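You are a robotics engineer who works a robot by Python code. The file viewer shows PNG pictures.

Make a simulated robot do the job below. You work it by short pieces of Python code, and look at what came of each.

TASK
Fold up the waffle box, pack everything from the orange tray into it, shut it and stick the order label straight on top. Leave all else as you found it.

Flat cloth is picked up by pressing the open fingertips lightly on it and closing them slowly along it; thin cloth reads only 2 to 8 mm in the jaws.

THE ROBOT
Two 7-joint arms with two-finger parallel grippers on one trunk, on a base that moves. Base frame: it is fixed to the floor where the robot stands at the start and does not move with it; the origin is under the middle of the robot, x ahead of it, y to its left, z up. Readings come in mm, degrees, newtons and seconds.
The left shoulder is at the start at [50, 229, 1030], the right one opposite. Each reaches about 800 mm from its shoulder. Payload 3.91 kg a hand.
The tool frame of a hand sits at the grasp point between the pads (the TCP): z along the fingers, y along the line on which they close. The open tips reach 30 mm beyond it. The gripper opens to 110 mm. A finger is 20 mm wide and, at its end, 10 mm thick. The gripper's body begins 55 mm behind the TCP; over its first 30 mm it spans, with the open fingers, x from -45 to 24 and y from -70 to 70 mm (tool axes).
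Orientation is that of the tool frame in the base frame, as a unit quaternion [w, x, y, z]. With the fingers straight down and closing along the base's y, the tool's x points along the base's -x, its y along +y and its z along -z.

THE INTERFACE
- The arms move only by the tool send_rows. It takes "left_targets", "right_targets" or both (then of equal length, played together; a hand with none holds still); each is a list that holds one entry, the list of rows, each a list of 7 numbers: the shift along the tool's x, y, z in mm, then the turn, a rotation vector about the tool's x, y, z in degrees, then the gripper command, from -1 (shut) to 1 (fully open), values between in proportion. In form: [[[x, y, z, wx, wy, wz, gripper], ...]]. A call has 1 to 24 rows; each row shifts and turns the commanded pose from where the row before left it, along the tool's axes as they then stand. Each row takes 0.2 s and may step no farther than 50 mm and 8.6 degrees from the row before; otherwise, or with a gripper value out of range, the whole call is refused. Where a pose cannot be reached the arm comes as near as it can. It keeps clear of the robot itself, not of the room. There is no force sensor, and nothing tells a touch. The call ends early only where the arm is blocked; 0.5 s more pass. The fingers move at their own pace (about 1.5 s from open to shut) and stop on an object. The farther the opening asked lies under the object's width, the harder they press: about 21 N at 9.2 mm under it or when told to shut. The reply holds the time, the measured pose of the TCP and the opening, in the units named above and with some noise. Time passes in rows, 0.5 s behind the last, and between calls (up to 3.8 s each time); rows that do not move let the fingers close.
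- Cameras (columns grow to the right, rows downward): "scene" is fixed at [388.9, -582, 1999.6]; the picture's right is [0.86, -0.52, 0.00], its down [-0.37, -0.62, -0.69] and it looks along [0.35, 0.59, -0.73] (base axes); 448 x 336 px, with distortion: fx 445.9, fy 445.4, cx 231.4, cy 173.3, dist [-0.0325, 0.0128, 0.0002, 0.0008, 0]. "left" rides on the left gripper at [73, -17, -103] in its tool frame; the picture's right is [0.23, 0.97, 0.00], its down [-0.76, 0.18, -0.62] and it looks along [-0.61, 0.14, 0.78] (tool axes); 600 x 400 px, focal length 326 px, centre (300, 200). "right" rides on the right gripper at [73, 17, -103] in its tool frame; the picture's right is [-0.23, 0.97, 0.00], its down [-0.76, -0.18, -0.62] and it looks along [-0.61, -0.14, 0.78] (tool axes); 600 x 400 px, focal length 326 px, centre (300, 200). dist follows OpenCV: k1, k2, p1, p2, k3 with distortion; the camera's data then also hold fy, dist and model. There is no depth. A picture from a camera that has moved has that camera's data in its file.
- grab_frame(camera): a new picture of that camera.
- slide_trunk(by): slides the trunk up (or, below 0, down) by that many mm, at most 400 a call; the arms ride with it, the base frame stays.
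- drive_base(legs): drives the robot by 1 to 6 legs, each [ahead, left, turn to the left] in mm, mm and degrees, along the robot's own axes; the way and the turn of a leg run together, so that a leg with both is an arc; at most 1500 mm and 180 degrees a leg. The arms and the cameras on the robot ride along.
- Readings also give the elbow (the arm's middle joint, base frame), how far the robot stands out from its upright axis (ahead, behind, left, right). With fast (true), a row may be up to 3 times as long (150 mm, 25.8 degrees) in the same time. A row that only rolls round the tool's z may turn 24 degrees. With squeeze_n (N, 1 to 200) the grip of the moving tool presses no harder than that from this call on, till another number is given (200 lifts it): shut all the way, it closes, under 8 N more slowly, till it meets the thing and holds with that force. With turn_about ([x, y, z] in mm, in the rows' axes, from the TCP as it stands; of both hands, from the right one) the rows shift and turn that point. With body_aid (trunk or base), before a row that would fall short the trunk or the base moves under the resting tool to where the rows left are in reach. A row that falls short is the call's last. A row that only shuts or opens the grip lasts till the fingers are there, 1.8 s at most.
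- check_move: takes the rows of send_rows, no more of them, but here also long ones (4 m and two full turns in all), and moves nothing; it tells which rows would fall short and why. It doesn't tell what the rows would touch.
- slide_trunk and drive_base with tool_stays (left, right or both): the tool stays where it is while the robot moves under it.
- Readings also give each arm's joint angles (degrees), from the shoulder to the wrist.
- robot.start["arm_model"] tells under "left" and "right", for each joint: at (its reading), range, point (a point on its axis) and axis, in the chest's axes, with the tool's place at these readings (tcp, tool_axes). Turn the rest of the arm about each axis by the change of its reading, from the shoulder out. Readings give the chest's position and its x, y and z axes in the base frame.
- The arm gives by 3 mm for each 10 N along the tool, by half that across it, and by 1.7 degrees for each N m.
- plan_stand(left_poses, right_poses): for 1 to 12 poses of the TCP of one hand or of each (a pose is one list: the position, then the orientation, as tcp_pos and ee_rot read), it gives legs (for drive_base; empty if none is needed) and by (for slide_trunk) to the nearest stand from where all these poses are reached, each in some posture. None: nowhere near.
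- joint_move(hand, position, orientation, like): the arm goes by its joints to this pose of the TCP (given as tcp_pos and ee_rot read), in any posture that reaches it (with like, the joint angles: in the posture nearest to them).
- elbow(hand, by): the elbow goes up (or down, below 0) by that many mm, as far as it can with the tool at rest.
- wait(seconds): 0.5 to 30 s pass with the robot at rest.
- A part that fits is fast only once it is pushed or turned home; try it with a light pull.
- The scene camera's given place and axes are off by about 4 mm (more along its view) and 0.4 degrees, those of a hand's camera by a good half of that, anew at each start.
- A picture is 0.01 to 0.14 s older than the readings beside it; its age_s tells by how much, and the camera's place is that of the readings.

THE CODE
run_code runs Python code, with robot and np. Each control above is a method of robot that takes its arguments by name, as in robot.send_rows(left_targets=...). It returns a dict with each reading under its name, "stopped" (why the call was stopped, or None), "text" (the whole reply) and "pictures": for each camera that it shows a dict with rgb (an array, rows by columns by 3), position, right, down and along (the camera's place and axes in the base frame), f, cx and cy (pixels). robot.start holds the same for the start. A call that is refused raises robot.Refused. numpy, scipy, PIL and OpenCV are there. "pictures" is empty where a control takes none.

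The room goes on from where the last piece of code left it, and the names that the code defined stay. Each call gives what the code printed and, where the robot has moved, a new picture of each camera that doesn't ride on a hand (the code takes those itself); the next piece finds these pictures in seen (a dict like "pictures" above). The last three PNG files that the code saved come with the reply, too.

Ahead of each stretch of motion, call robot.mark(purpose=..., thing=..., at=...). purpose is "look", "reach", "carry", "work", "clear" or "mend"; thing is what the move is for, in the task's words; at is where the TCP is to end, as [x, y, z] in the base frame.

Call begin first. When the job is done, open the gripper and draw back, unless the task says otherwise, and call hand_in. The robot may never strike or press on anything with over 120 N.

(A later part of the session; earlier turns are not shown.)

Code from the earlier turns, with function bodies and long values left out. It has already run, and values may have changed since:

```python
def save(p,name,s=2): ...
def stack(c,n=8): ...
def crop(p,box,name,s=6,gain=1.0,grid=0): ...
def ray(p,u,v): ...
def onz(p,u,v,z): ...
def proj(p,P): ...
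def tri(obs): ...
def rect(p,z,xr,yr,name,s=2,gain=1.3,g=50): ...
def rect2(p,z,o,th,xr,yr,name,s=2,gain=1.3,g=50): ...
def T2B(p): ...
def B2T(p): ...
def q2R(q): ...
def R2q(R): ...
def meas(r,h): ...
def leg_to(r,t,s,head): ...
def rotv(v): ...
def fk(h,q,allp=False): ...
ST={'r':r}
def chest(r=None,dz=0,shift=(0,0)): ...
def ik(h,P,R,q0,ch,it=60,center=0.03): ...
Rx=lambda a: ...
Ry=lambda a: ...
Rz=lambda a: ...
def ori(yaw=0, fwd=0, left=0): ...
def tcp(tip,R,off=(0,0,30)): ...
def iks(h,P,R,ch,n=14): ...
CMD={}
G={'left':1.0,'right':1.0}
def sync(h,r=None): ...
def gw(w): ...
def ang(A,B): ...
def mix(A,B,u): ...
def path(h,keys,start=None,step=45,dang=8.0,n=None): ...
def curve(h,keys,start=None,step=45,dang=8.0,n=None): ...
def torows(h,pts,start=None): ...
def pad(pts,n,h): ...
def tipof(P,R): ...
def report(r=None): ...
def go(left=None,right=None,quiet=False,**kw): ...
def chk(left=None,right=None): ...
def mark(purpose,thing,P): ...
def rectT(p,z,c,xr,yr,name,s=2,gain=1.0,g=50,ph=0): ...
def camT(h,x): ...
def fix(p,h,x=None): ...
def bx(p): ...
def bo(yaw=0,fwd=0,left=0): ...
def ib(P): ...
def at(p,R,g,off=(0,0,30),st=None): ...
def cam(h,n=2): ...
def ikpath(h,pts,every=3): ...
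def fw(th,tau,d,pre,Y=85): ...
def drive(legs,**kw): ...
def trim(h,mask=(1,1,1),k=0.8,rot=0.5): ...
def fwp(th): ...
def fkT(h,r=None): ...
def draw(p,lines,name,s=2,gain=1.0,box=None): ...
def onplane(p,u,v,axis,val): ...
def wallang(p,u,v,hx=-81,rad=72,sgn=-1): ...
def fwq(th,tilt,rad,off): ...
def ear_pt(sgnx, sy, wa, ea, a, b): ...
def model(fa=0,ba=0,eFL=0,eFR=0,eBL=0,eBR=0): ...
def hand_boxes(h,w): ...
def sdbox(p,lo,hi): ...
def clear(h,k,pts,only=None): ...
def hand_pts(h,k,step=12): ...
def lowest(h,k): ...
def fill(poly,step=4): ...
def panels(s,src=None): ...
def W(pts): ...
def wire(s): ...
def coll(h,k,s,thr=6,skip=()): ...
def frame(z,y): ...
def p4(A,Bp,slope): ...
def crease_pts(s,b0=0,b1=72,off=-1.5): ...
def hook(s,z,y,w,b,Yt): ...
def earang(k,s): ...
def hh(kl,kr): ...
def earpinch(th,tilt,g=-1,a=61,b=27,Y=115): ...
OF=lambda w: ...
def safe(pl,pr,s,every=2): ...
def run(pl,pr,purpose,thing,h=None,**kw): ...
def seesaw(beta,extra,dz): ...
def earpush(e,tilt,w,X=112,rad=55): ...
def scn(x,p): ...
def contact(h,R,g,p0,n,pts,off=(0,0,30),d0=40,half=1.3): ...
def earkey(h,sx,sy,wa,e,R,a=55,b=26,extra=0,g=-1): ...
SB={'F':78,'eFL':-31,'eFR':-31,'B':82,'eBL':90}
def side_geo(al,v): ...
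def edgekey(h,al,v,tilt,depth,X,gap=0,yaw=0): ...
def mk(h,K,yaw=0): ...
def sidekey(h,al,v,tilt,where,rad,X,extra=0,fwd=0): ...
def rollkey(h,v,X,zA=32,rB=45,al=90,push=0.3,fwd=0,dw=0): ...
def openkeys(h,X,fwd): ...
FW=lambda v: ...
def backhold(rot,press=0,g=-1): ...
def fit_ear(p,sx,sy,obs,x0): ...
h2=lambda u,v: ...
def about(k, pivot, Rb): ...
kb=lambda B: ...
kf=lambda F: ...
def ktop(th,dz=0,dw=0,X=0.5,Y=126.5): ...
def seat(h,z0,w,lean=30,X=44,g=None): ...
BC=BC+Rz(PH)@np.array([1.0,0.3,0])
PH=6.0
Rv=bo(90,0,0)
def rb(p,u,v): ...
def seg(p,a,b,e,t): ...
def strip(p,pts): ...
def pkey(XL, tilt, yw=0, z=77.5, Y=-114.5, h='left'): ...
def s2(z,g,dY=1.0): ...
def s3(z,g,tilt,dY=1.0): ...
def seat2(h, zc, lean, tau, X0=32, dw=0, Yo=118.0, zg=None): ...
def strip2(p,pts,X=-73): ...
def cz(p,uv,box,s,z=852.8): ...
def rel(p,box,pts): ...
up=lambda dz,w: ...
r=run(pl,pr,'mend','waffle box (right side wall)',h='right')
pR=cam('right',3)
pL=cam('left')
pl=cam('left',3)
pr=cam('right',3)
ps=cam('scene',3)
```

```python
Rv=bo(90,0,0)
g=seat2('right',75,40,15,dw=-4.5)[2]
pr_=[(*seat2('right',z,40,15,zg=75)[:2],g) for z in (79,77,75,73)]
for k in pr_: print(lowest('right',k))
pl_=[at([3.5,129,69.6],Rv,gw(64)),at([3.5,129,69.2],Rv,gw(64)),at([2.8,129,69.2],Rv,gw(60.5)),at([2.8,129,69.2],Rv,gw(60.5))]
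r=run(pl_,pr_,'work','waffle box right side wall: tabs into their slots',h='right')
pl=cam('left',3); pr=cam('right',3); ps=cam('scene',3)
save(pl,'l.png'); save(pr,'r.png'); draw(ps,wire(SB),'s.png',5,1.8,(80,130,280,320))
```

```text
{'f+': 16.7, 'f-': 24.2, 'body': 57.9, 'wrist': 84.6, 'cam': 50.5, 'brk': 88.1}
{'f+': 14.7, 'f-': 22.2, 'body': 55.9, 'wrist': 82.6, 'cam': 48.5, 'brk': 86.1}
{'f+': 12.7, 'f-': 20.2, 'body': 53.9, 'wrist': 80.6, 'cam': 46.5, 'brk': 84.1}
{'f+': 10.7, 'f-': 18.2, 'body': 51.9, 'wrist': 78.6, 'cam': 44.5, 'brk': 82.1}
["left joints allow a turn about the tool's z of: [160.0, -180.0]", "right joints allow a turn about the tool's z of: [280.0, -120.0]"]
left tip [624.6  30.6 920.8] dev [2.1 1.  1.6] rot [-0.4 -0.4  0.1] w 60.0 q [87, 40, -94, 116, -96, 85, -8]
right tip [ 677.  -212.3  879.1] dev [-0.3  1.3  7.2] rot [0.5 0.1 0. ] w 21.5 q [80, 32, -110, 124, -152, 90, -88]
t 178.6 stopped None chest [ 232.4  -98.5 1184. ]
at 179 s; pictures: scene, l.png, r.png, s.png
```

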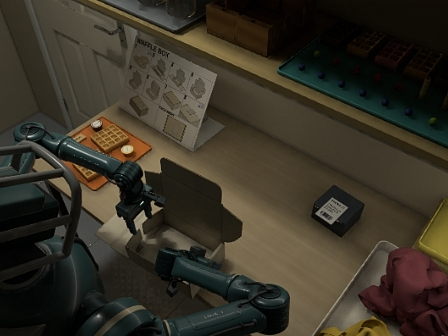

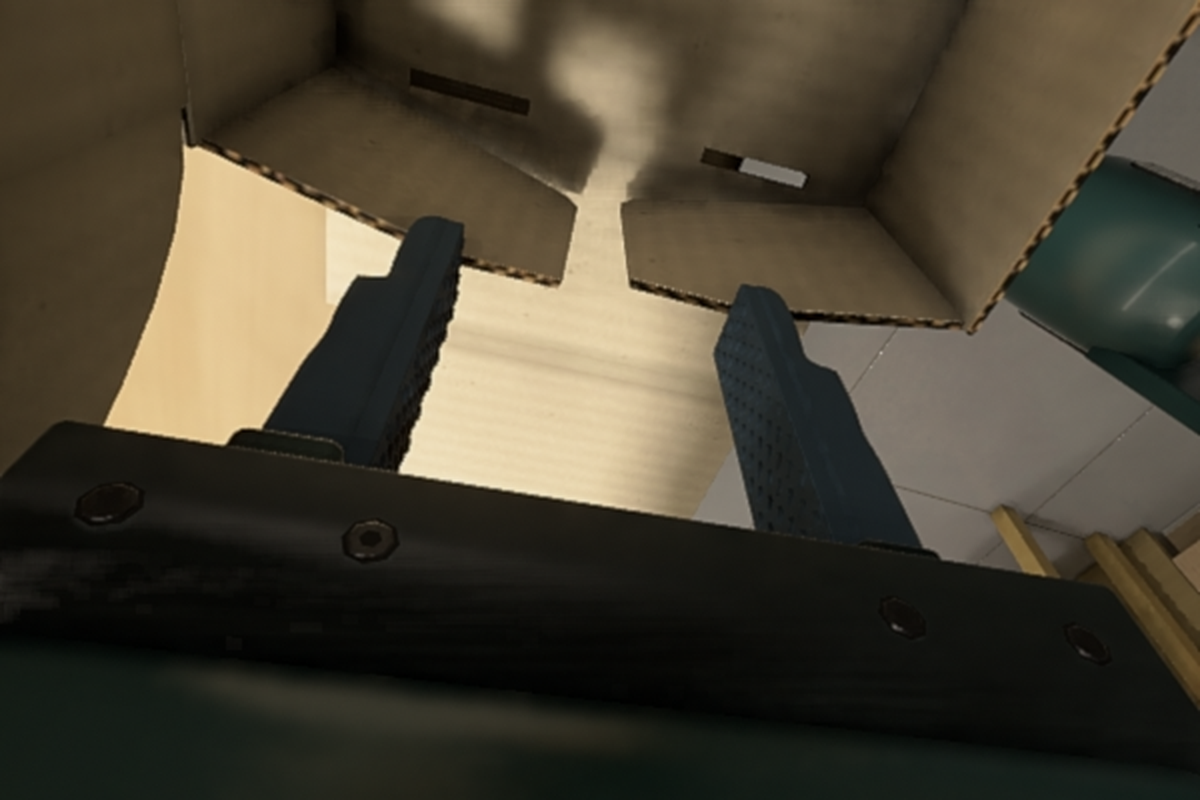

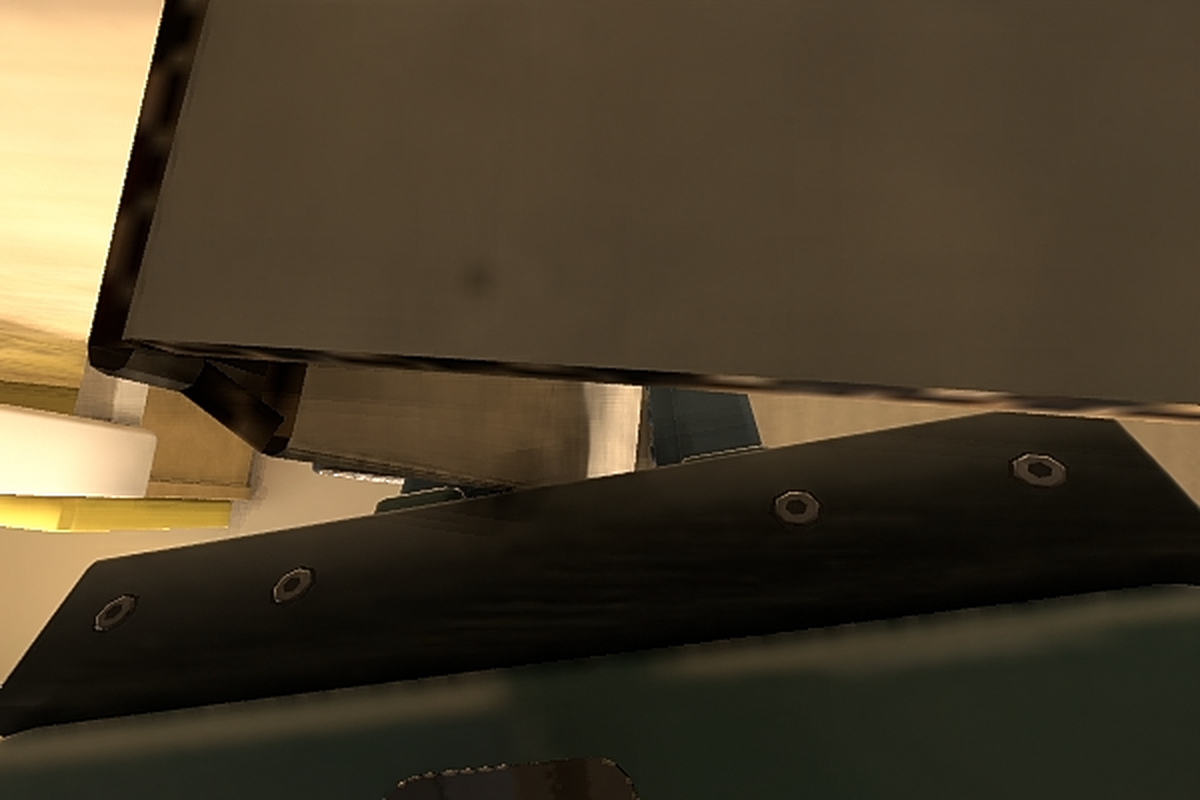

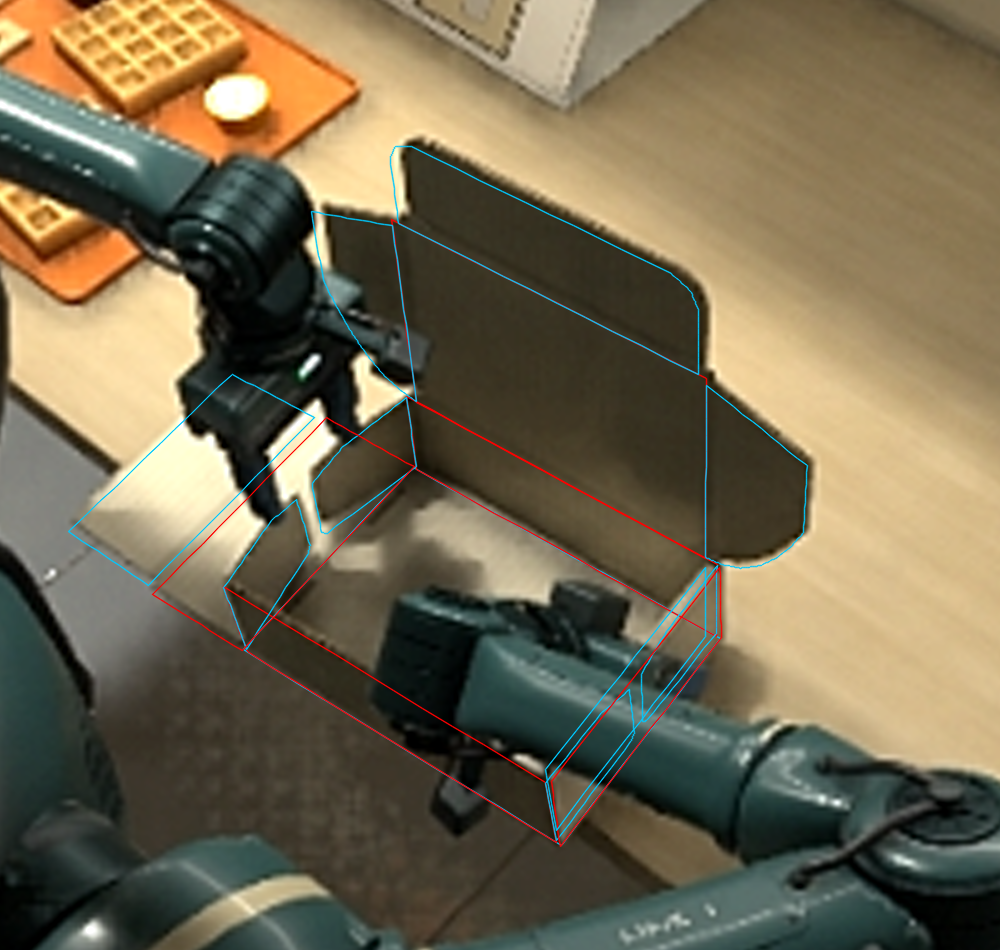

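```python
crop(pr,(20,130,220,270),'c.png',6,2.5,10)
print(strip2(pr,[h2(195,378),h2(280,440)]))
print(ST['r']['text'])
print(ib(pr['position']) if 'position' in pr else pr.keys())
```

```text
(26.6, [array([-117.2,   73.5]), array([-110.8,   76.7])])
time_s: 178.6
left_tcp_pos: [575.1, 245.1, 950.8]
left_ee_rot: [-0.001, 0.85, -0.527, 0.005]
left_width: 60.0
left_joint angles: [86.6, 40.1, -94.5, 115.7, -95.7, 84.6, -8.2]
left_elbow: [386.0, 480.9, 1169.7]
right_tcp_pos: [688.8, 31.8, 901.4]
right_ee_rot: [0.357, -0.254, 0.898, -0.038]
right_width: 21.5
right_joint angles: [79.5, 31.9, -109.9, 124.3, -152.0, 90.2, -88.4]
right_elbow: [683.1, -252.5, 1125.8]
left joints allow a turn about the tool's z of: [160.0, -180.0]
right joints allow a turn about the tool's z of: [280.0, -120.0]
trunk travel left (down, up): [-403.0, 100.0]
robot x, y, heading: [257.4, -10.1, 20.8]
stands out: [453.0, 295.0, 473.0, 443.0]
chest position: [252.1, -12.0, 1184.0]
chest axes: [[0.9361, 0.3516, 0.0012], [-0.3516, 0.9361, 0.0002], [-0.001, -0.0006, 1.0]]
[-51.04417645 106.856204    78.81220383]
at 179 s; pictures: c.png
```

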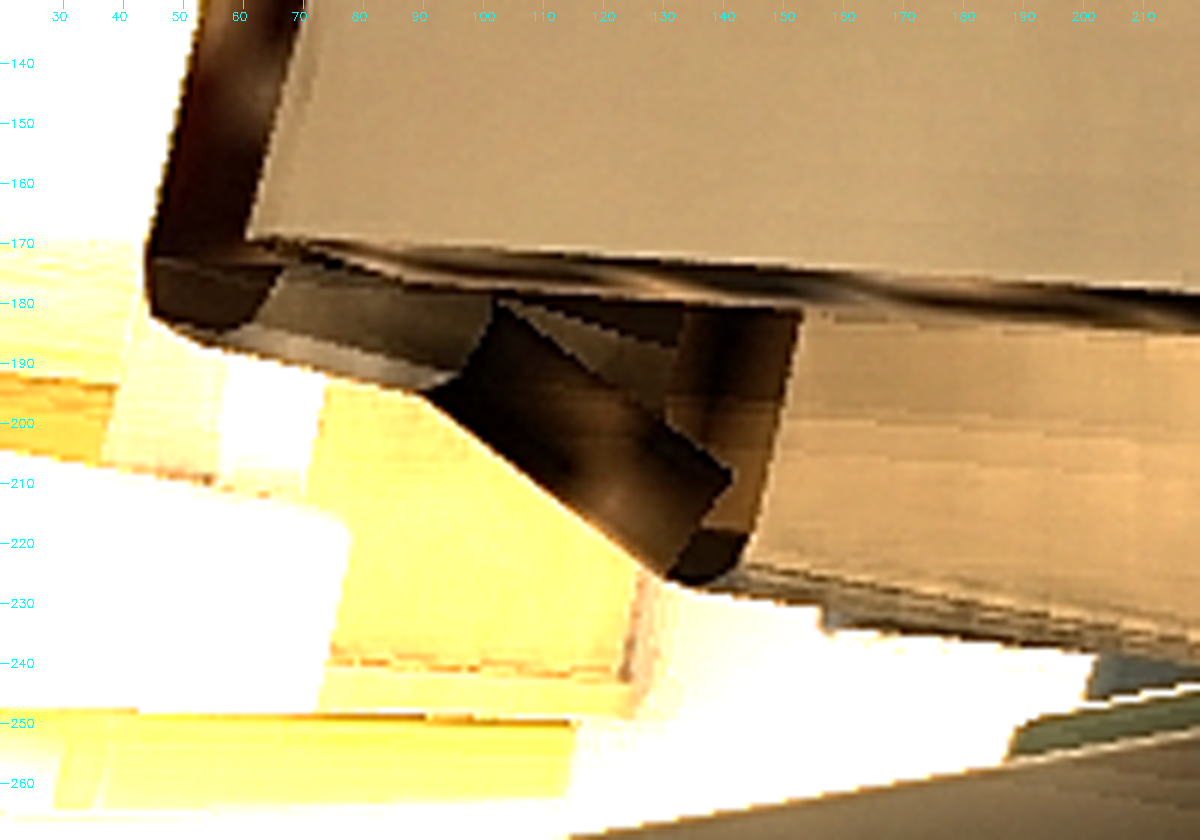

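```python
P,R=CMD['right']
mark('work','waffle box right side wall: tabs into their slots',P)
r=go(None,[(P,R,gw(23.0))])
pr=cam('right',3)
crop(pr,(20,130,220,270),'c.png',6,2.5,10); save(pr,'r.png')
```

```text
["right joints allow a turn about the tool's z of: [280.0, -120.0]"]
left tip [624.4  30.8 920.7] dev [1.8 1.3 1.5] rot [-0.5 -0.4  0.1] w 59.9 q [87, 40, -94, 116, -96, 85, -8]
right tip [ 676.  -211.5  876.4] dev [-1.1  2.1  4.7] rot [0.2 0.8 0.3] w 24.3 q [80, 32, -110, 124, -151, 90, -89]
t 179.5 stopped None chest [ 232.6  -98.2 1183.8]
at 180 s; pictures: scene, c.png, r.png
```

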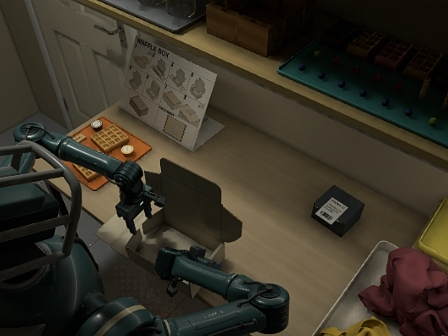

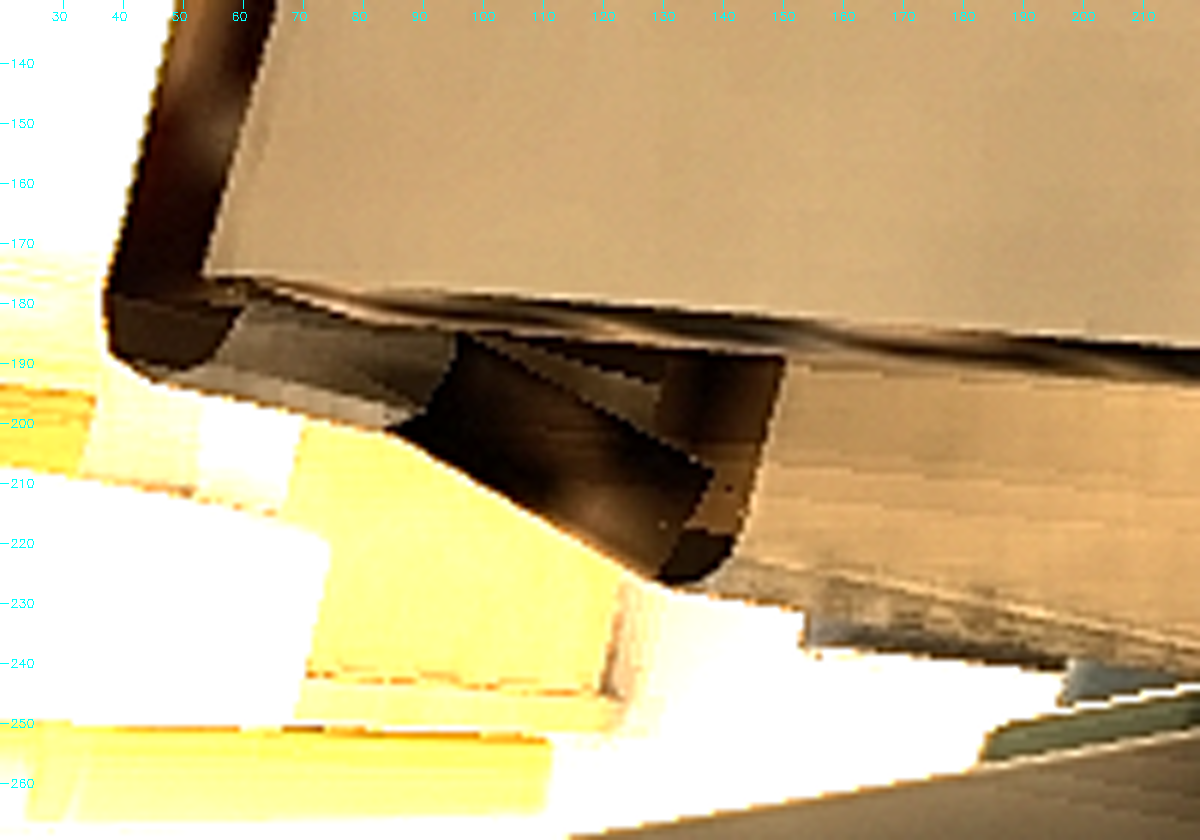

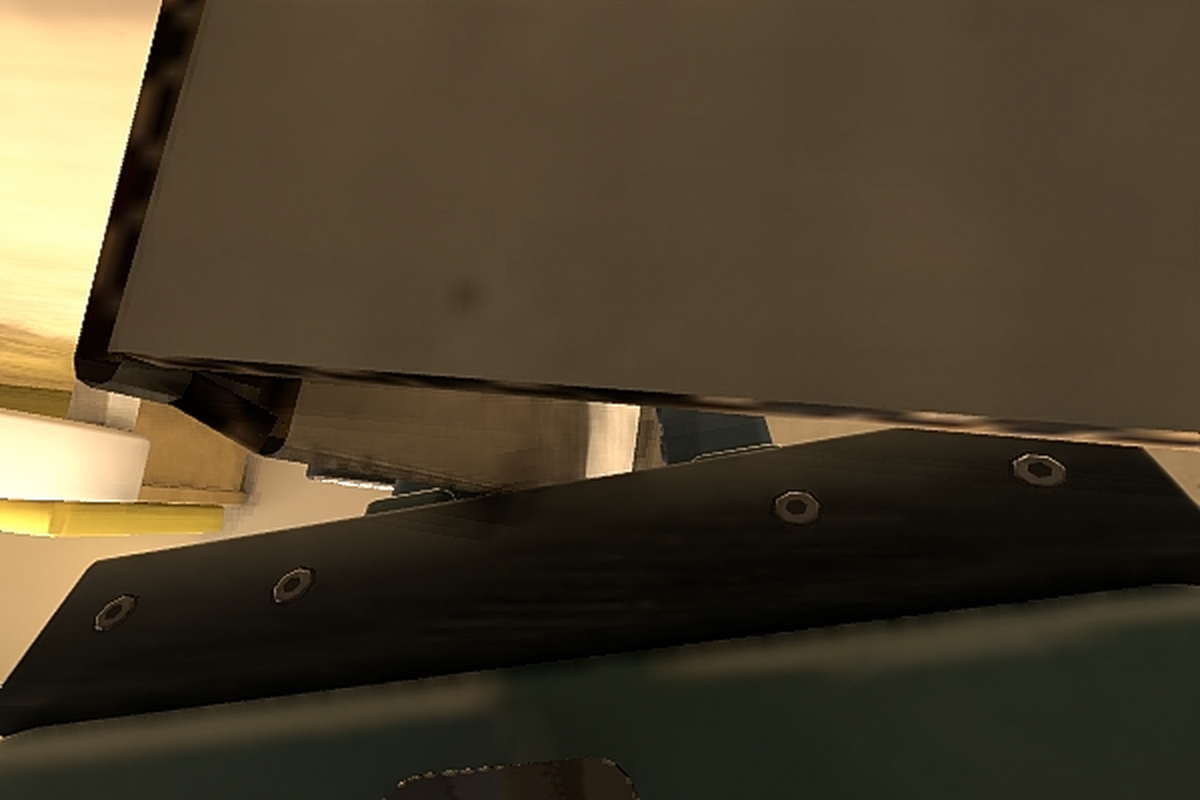

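```python
def cb(p): return ib(B2T(p['position']))
print(cb(pr))
print(strip2(pr,[(91,193),(133,217)]))
P,R=CMD['right']
mark('work','waffle box right side wall: tabs into their slots',P-[0,0,5])
r=go(None,[(P-[0,0,2.5],R,G['right']),(P-[0,0,5],R,G['right'])])
pr=cam('right',3)
crop(pr,(20,130,220,270),'c.png',6,2.5,10); save(pr,'r.png')
```

```text
[-105.47716294  -85.71331167   77.9701696 ]
(21.0, [array([-116.4,   73.2]), array([-110.4,   75.5])])
["right joints allow a turn about the tool's z of: [270.0, -120.0]"]
left tip [624.4  30.8 920.7] dev [1.8 1.2 1.5] rot [-0.4 -0.4  0.1] w 59.9 q [86, 40, -94, 116, -96, 85, -8]
right tip [ 676.1 -211.7  876.4] dev [-1.   2.1  9.6] rot [0.1 0.6 0.2] w 24.3 q [80, 32, -110, 124, -151, 90, -89]
t 180.1 stopped None chest [ 231.   -97.9 1184.9]
at 180 s; pictures: scene, c.png, r.png
```

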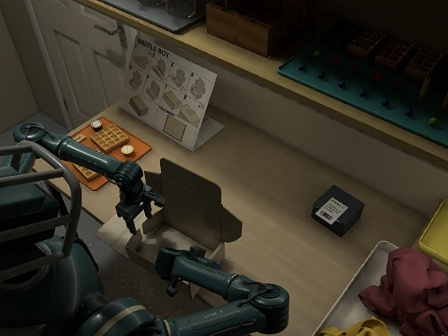

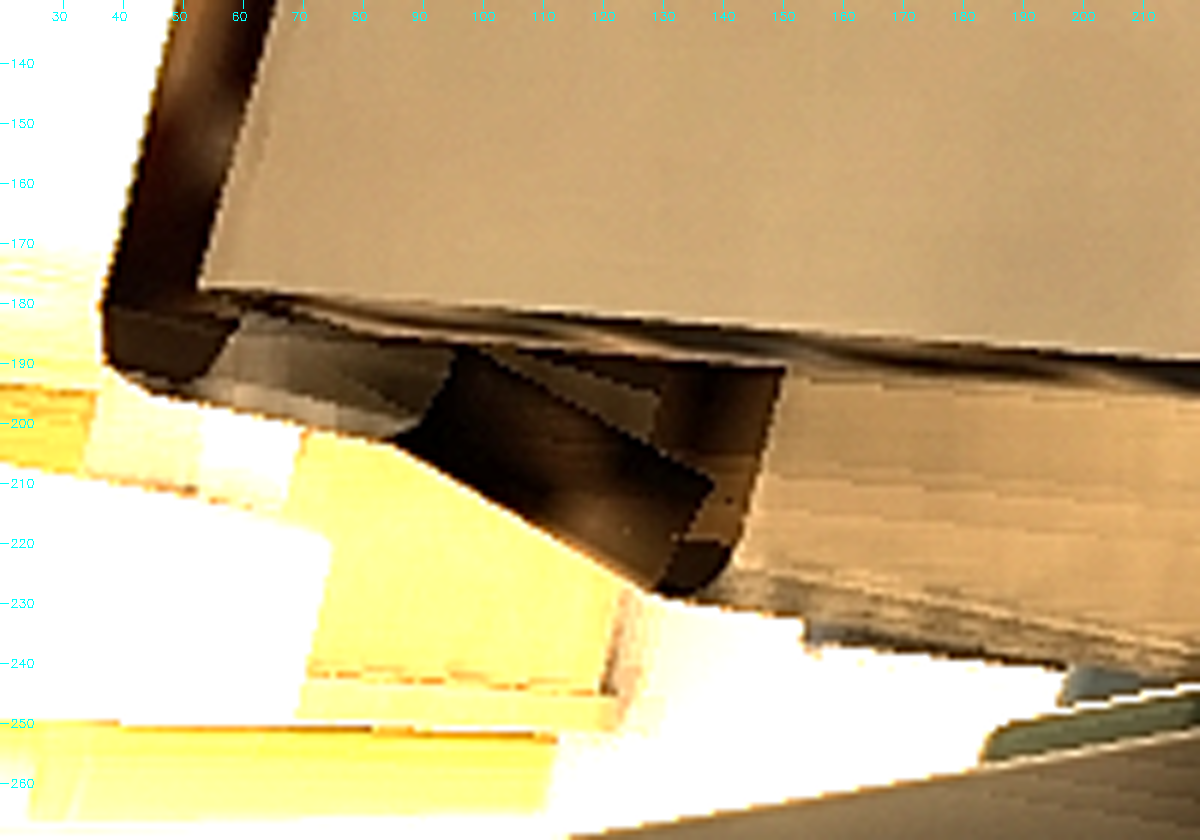

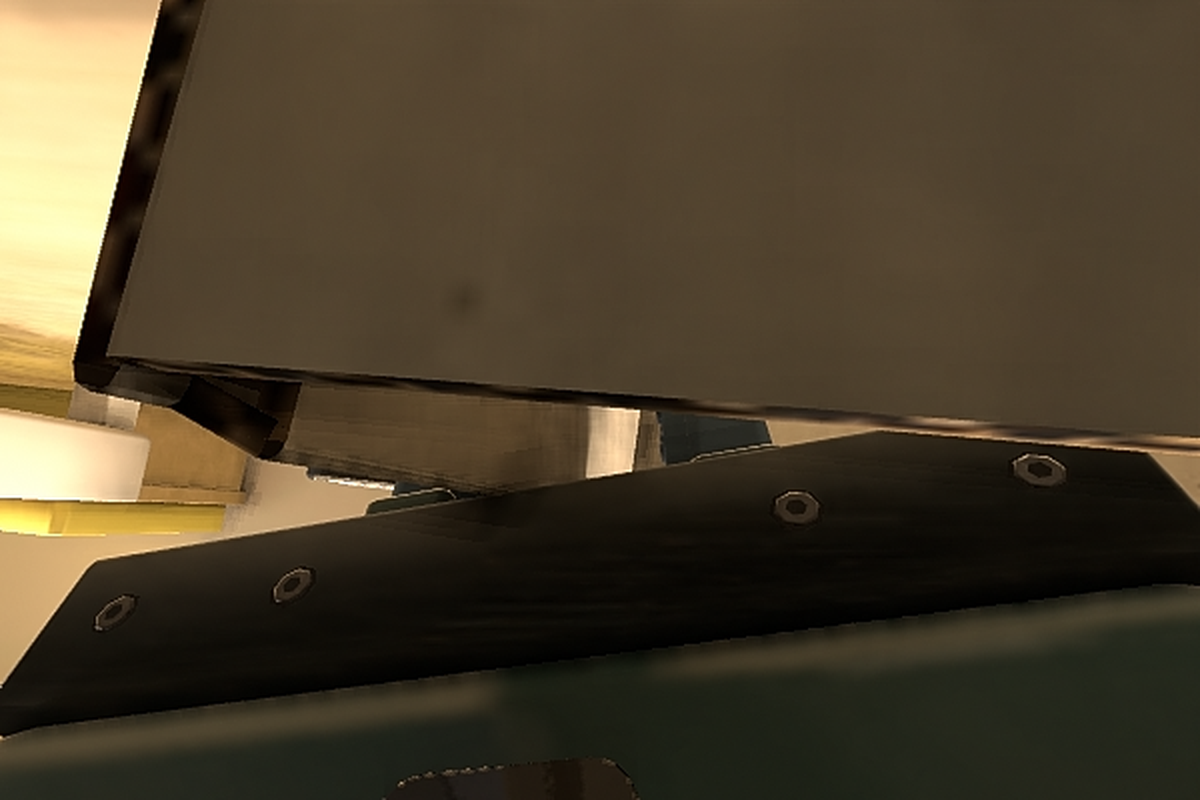

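```python
def tw(k,piv,deg):
    P,R=k[0],k[1]; c=P+R@np.array(piv,float); Q=Rz(PH)@Rx(deg)@Rz(-PH)
    return (c+Q@(P-c),Q@R,k[2])
Pm,Rm=meas(ST['r'],'right'); K0=(Pm.copy(),CMD['right'][1],G['right'])
PV=(24,-3.5,-55)
up=lambda k,z,g=None:(k[0]+[0,0,z],k[1],k[2] if g is None else g)
rows=[up(K0,-3),up(K0,0.8),up(tw(K0,PV,2.5),1.2),up(tw(K0,PV,5),1.2),up(tw(K0,PV,5),1.2),up(tw(K0,PV,5),-3),up(tw(K0,PV,5),-7),up(tw(K0,PV,5),-7,gw(27.5))]
mark('work','waffle box right side wall: tabs into their slots',rows[-1][0])
r=go(None,rows)
pr=cam('right',3)
crop(pr,(20,130,220,270),'c.png',6,2.5,10); save(pr,'r.png')
```

```text
["right joints allow a turn about the tool's z of: [270.0, -120.0]"]
left tip [623.1  30.8 920.6] dev [0.5 0.9 1.4] rot [ 0.  -0.4  0.1] w 59.8 q [87, 40, -95, 116, -96, 85, -8]
right tip [ 675.2 -205.9  875.4] dev [-0.3  1.5  6.8] rot [0.2 1.  0.2] w 27.7 q [79, 34, -109, 125, -152, 86, -87]
t 182.0 stopped None chest [ 231.3  -98.  1184.8]
at 182 s; pictures: scene, c.png, r.png
```

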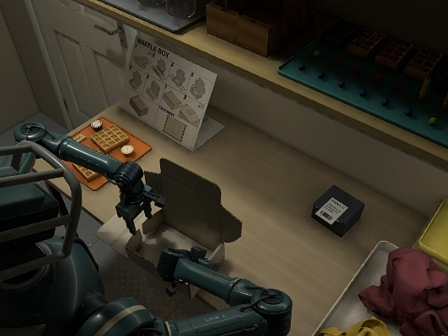

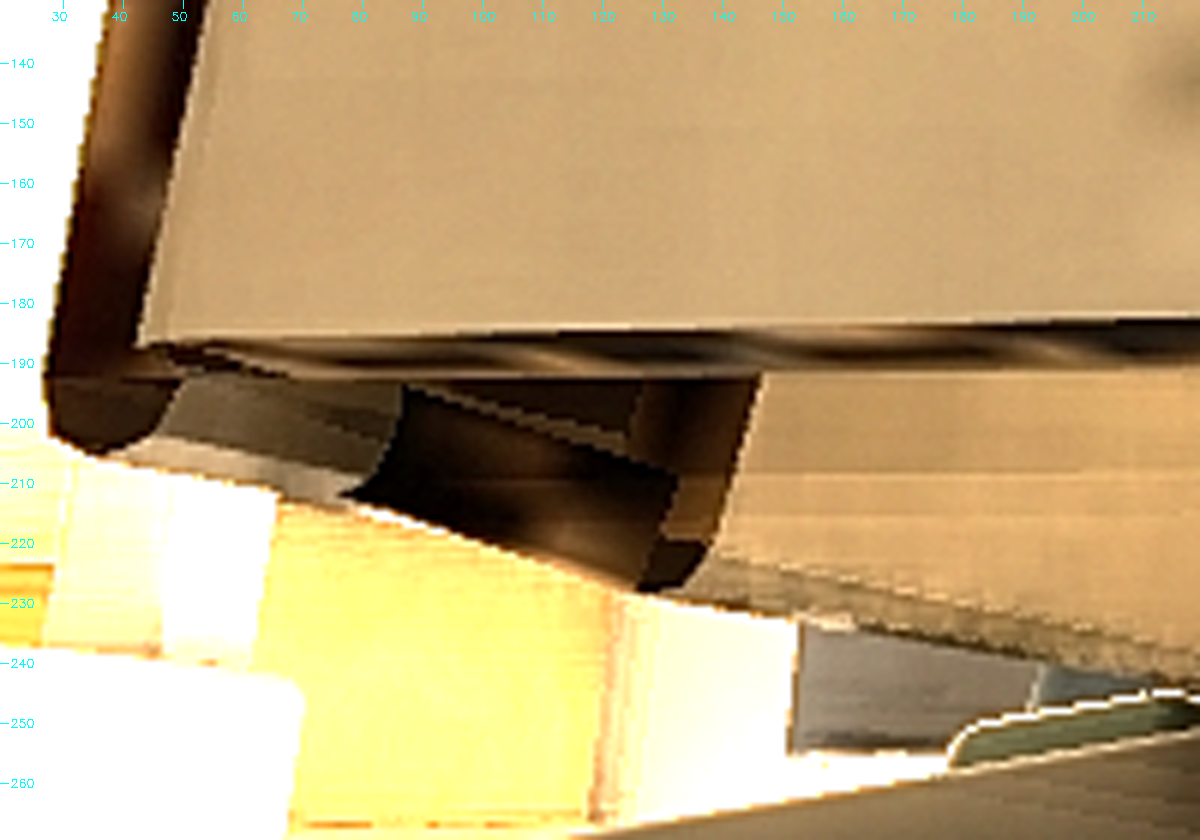

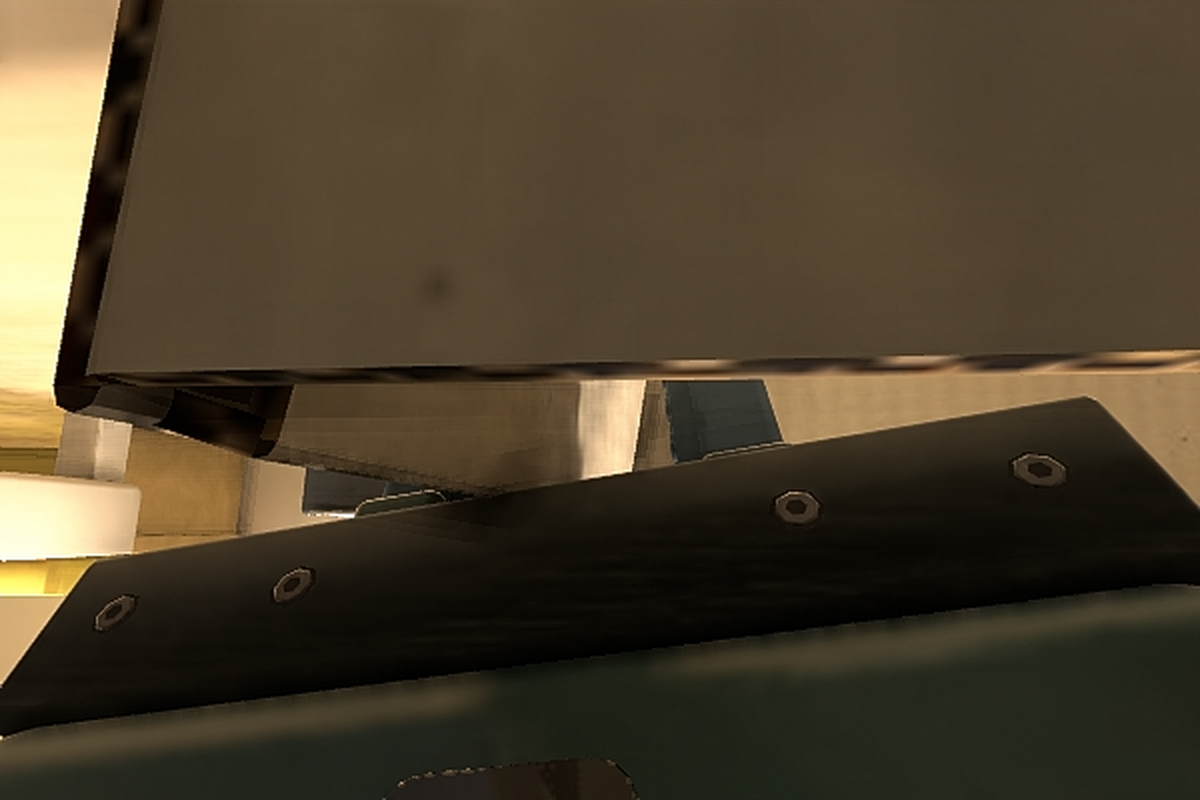

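```python
rows=[up(tw(K0,PV,a),-8,gw(27.5)) for a in (3.5,2,1,0.3,-0.4,-1.1,-1.8,-2.5)]
mark('work','waffle box right side wall: tabs into their slots',rows[-1][0])
r=go(None,rows)
pr=cam('right',3)
crop(pr,(20,130,220,270),'c.png',6,2.5,10); save(pr,'r.png')
```

```text
["right joints allow a turn about the tool's z of: [270.0, -110.0]"]
left tip [623.   30.8 920.6] dev [0.5 1.  1.4] rot [-0.  -0.3  0.2] w 59.9 q [87, 40, -95, 116, -96, 85, -8]
right tip [ 675.7 -208.4  876.7] dev [-0.7  4.6  7.9] rot [1.9 0.5 0.6] w 30.5 q [79, 31, -110, 124, -152, 91, -89]
t 183.8 stopped None chest [ 231.2  -97.7 1184.7]
at 184 s; pictures: scene, c.png, r.png
```

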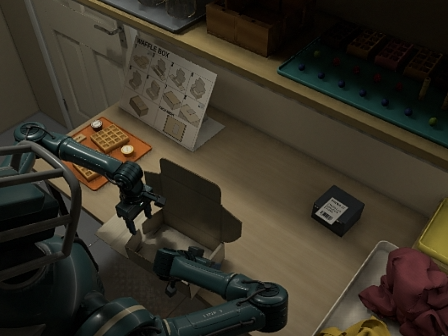

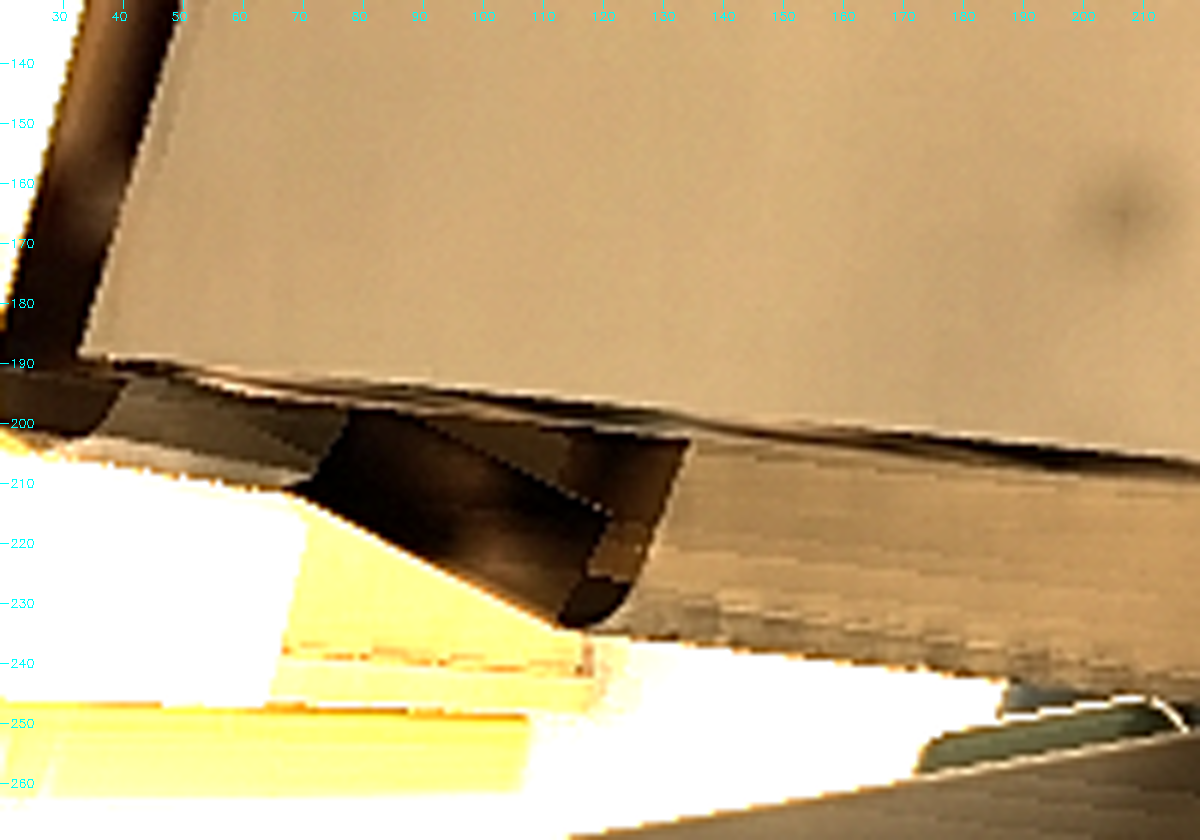

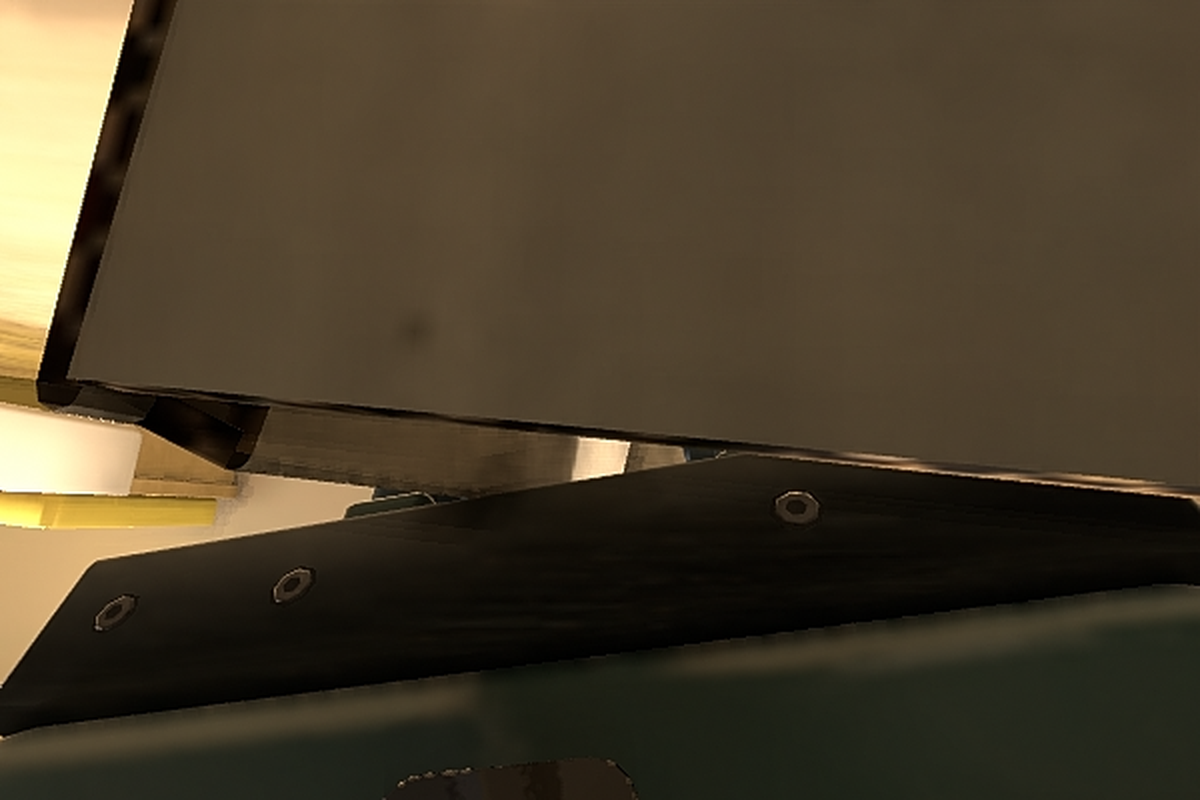

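```python
rows=[up(tw(K0,PV,-2.5),z,gw(27.5)) for z in (-6.5,-5.3,-4.2,-3.2)]
mark('work','waffle box right side wall: tabs into their slots',rows[-1][0])
r=go(None,rows)
pr=cam('right',3)
crop(pr,(10,130,210,270),'c.png',6,2.5,10); save(pr,'r.png')
```

```text
["right joints allow a turn about the tool's z of: [280.0, -110.0]"]
left tip [623.   30.9 920.6] dev [0.5 1.  1.4] rot [ 0.  -0.4  0.2] w 59.9 q [87, 40, -95, 116, -96, 85, -8]
right tip [ 676.6 -211.1  875.8] dev [0.3 2.6 2.2] rot [0.4 0.7 0.1] w 28.8 q [80, 30, -110, 123, -151, 92, -89]
t 184.8 stopped None chest [ 231.6  -97.6 1184.6]
at 185 s; pictures: scene, c.png, r.png
```

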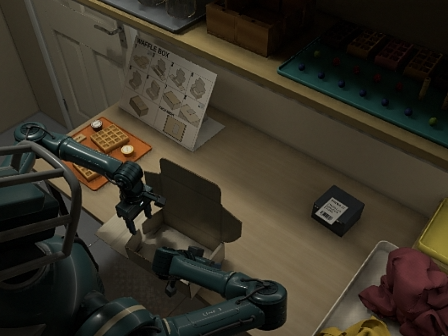

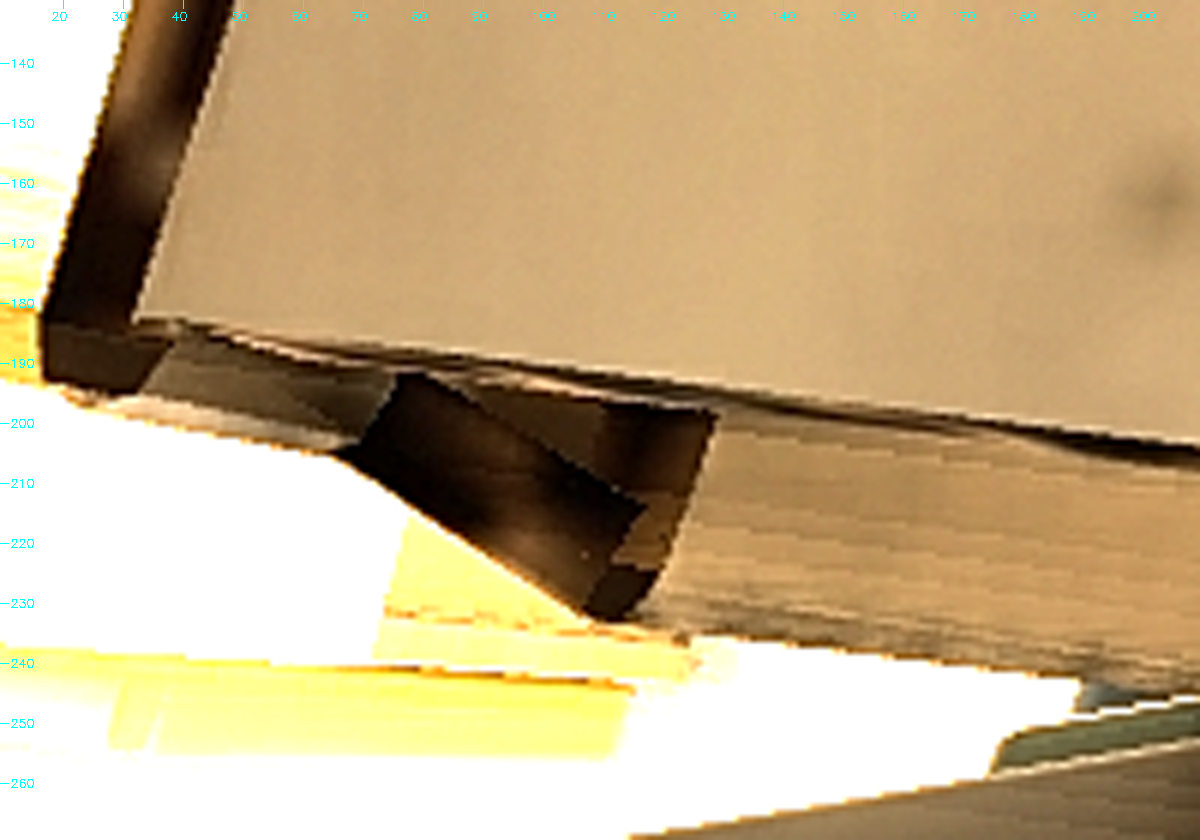

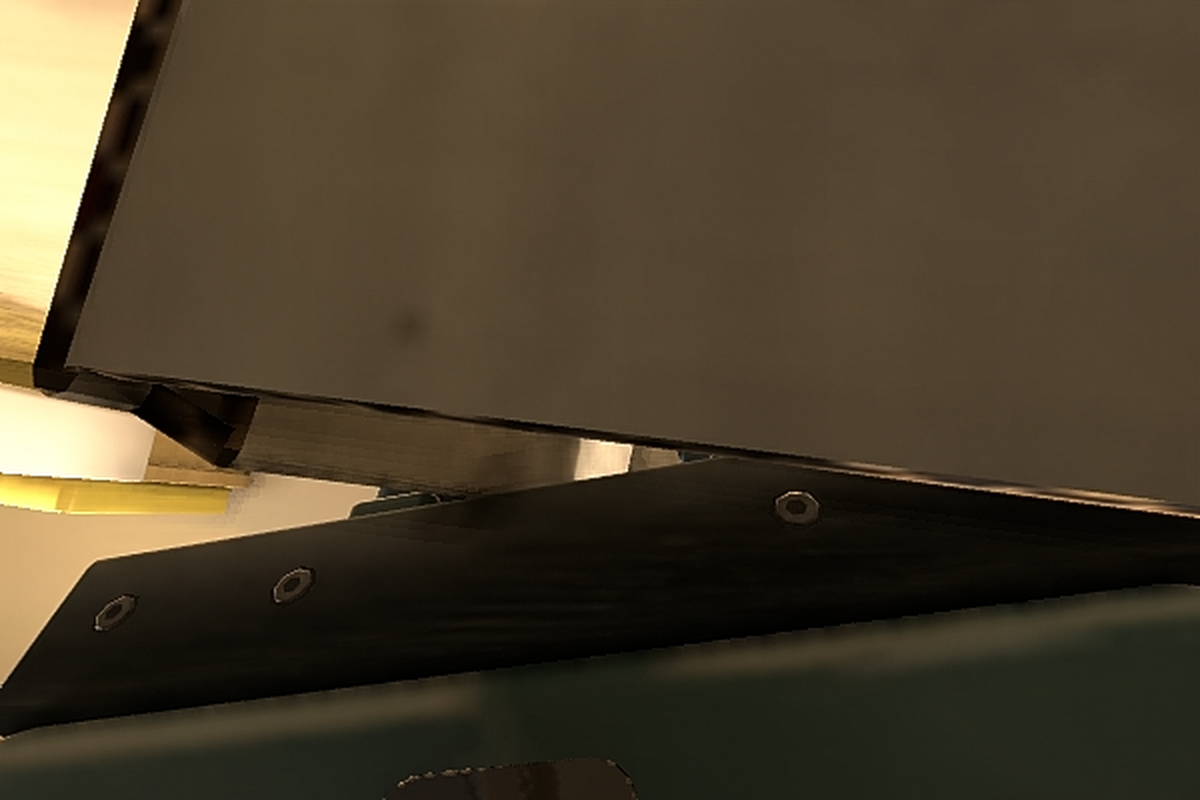

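```python
def inner_tip(h='right'):
    P,R=meas(ST['r'],h); w=ST['r'][h+'_width']; sy=1 if h=='left' else -1
    return ib(P+R@np.array([10,-sy*w/2,30])).round(1), ib(P+R@np.array([24,sy*3.5,-55])).round(1)
print('before',inner_tip(), 'K0', ib(K0[0]+K0[1]@np.array([10,12.15,30])).round(1))
rows=[up(tw(K0,PV,a),-4,gw(27.5)) for a in (-3.5,-4.5,-5.5,-6.5,-7.5)]
mark('work','waffle box right side wall: tabs into their slots',rows[-1][0])
r=go(None,rows); print(inner_tip())
pr=cam('right',3)
crop(pr,(10,130,210,270),'c.png',6,2.5,10); save(pr,'r.png')
```

```text
before (array([  23.8, -104.4,   15.5]), array([ -40.9, -105.2,   75.1])) K0 [  23.6 -106.9   17.2]
["right joints allow a turn about the tool's z of: [280.0, -110.0]"]
left tip [622.9  30.9 920.6] dev [0.4 1.1 1.4] rot [-0.  -0.3  0.2] w 59.9 q [87, 40, -95, 116, -96, 85, -8]
right tip [ 676.3 -214.4  877.5] dev [-0.4  3.2  3.6] rot [0.9 0.6 0.1] w 28.8 q [80, 28, -112, 122, -150, 96, -90]
t 186.0 stopped None chest [ 232.9  -97.5 1183.9]
(array([  23.2, -108.6,   16.3]), array([ -41.6, -104.7,   75.7]))
at 186 s; pictures: scene, c.png, r.png
```

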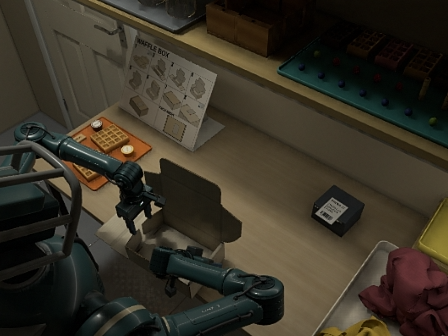

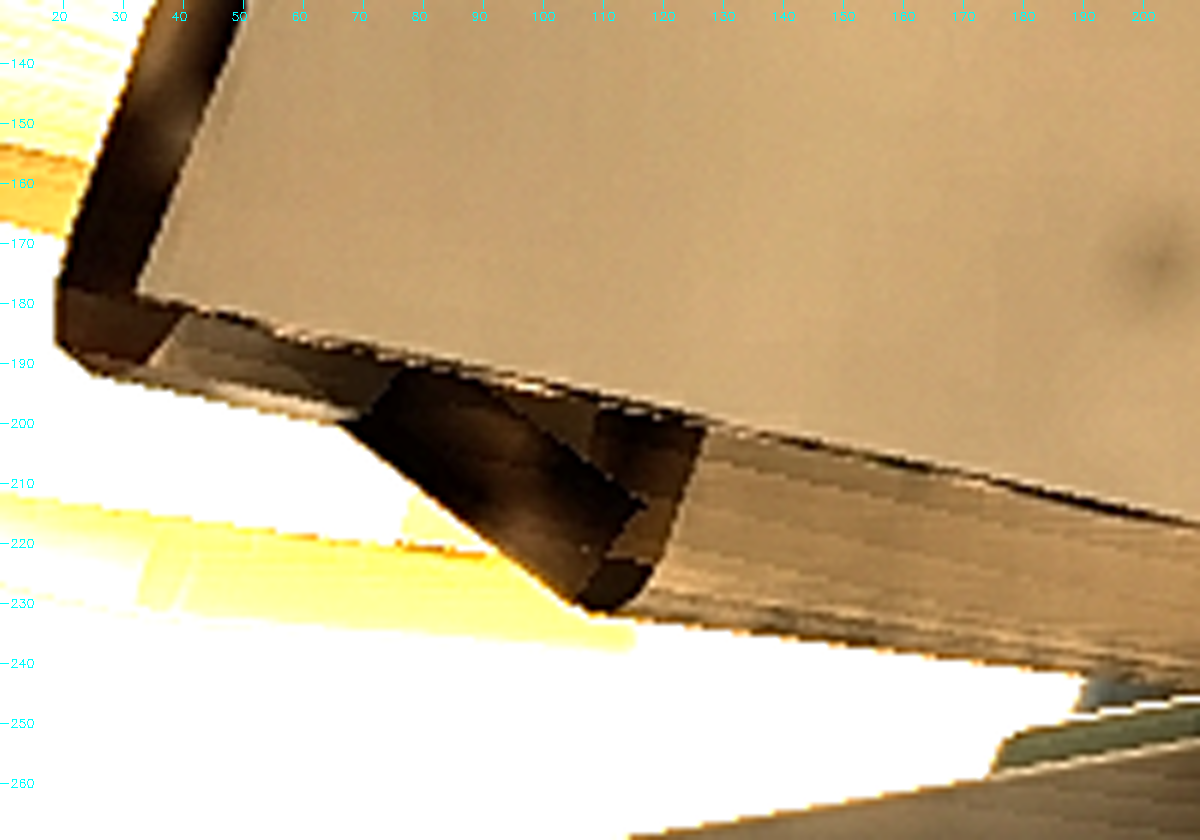

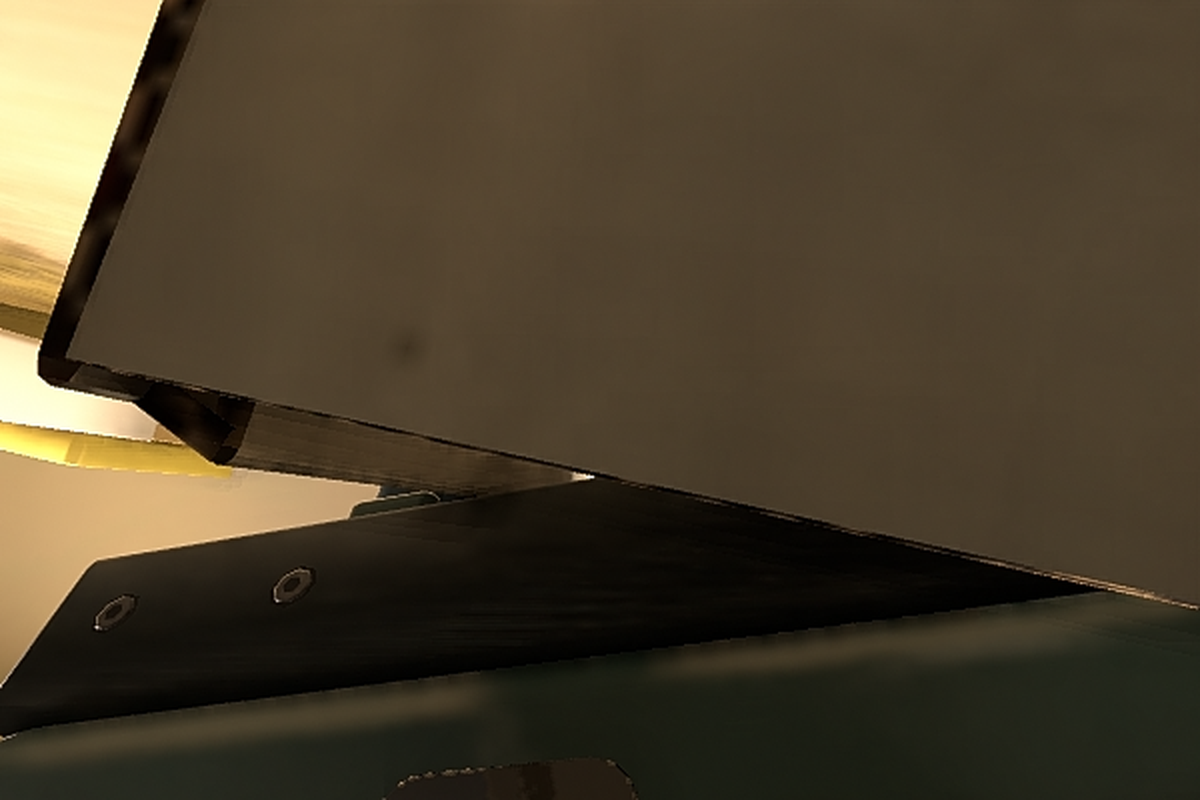

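```python
print(strip2(pr,[(72,193),(112,222)]))
rows=[up(tw(K0,PV,-7.5),-4.5,gw(23.5))]
mark('work','waffle box right side wall: tabs into their slots',rows[-1][0])
r=go(None,rows); print(inner_tip())
pr=cam('right',3)
crop(pr,(10,130,210,270),'c.png',6,2.5,10); save(pr,'r.png')
```

```text
(19.2, [array([-117.6,   74.4]), array([-111. ,   76.7])])
["right joints allow a turn about the tool's z of: [280.0, -110.0]"]
left tip [622.9  30.9 920.6] dev [0.4 1.1 1.4] rot [-0.  -0.3  0.1] w 59.9 q [87, 40, -95, 116, -96, 85, -8]
right tip [ 676.3 -214.2  877.7] dev [-0.5  3.4  4.2] rot [0.9 0.5 0.3] w 28.3 q [80, 28, -112, 122, -150, 96, -90]
t 186.6 stopped None chest [ 232.8  -97.4 1184. ]
(array([  23.2, -108.6,   16.6]), array([ -41.8, -104.8,   75.7]))
at 187 s; pictures: scene, c.png, r.png
```

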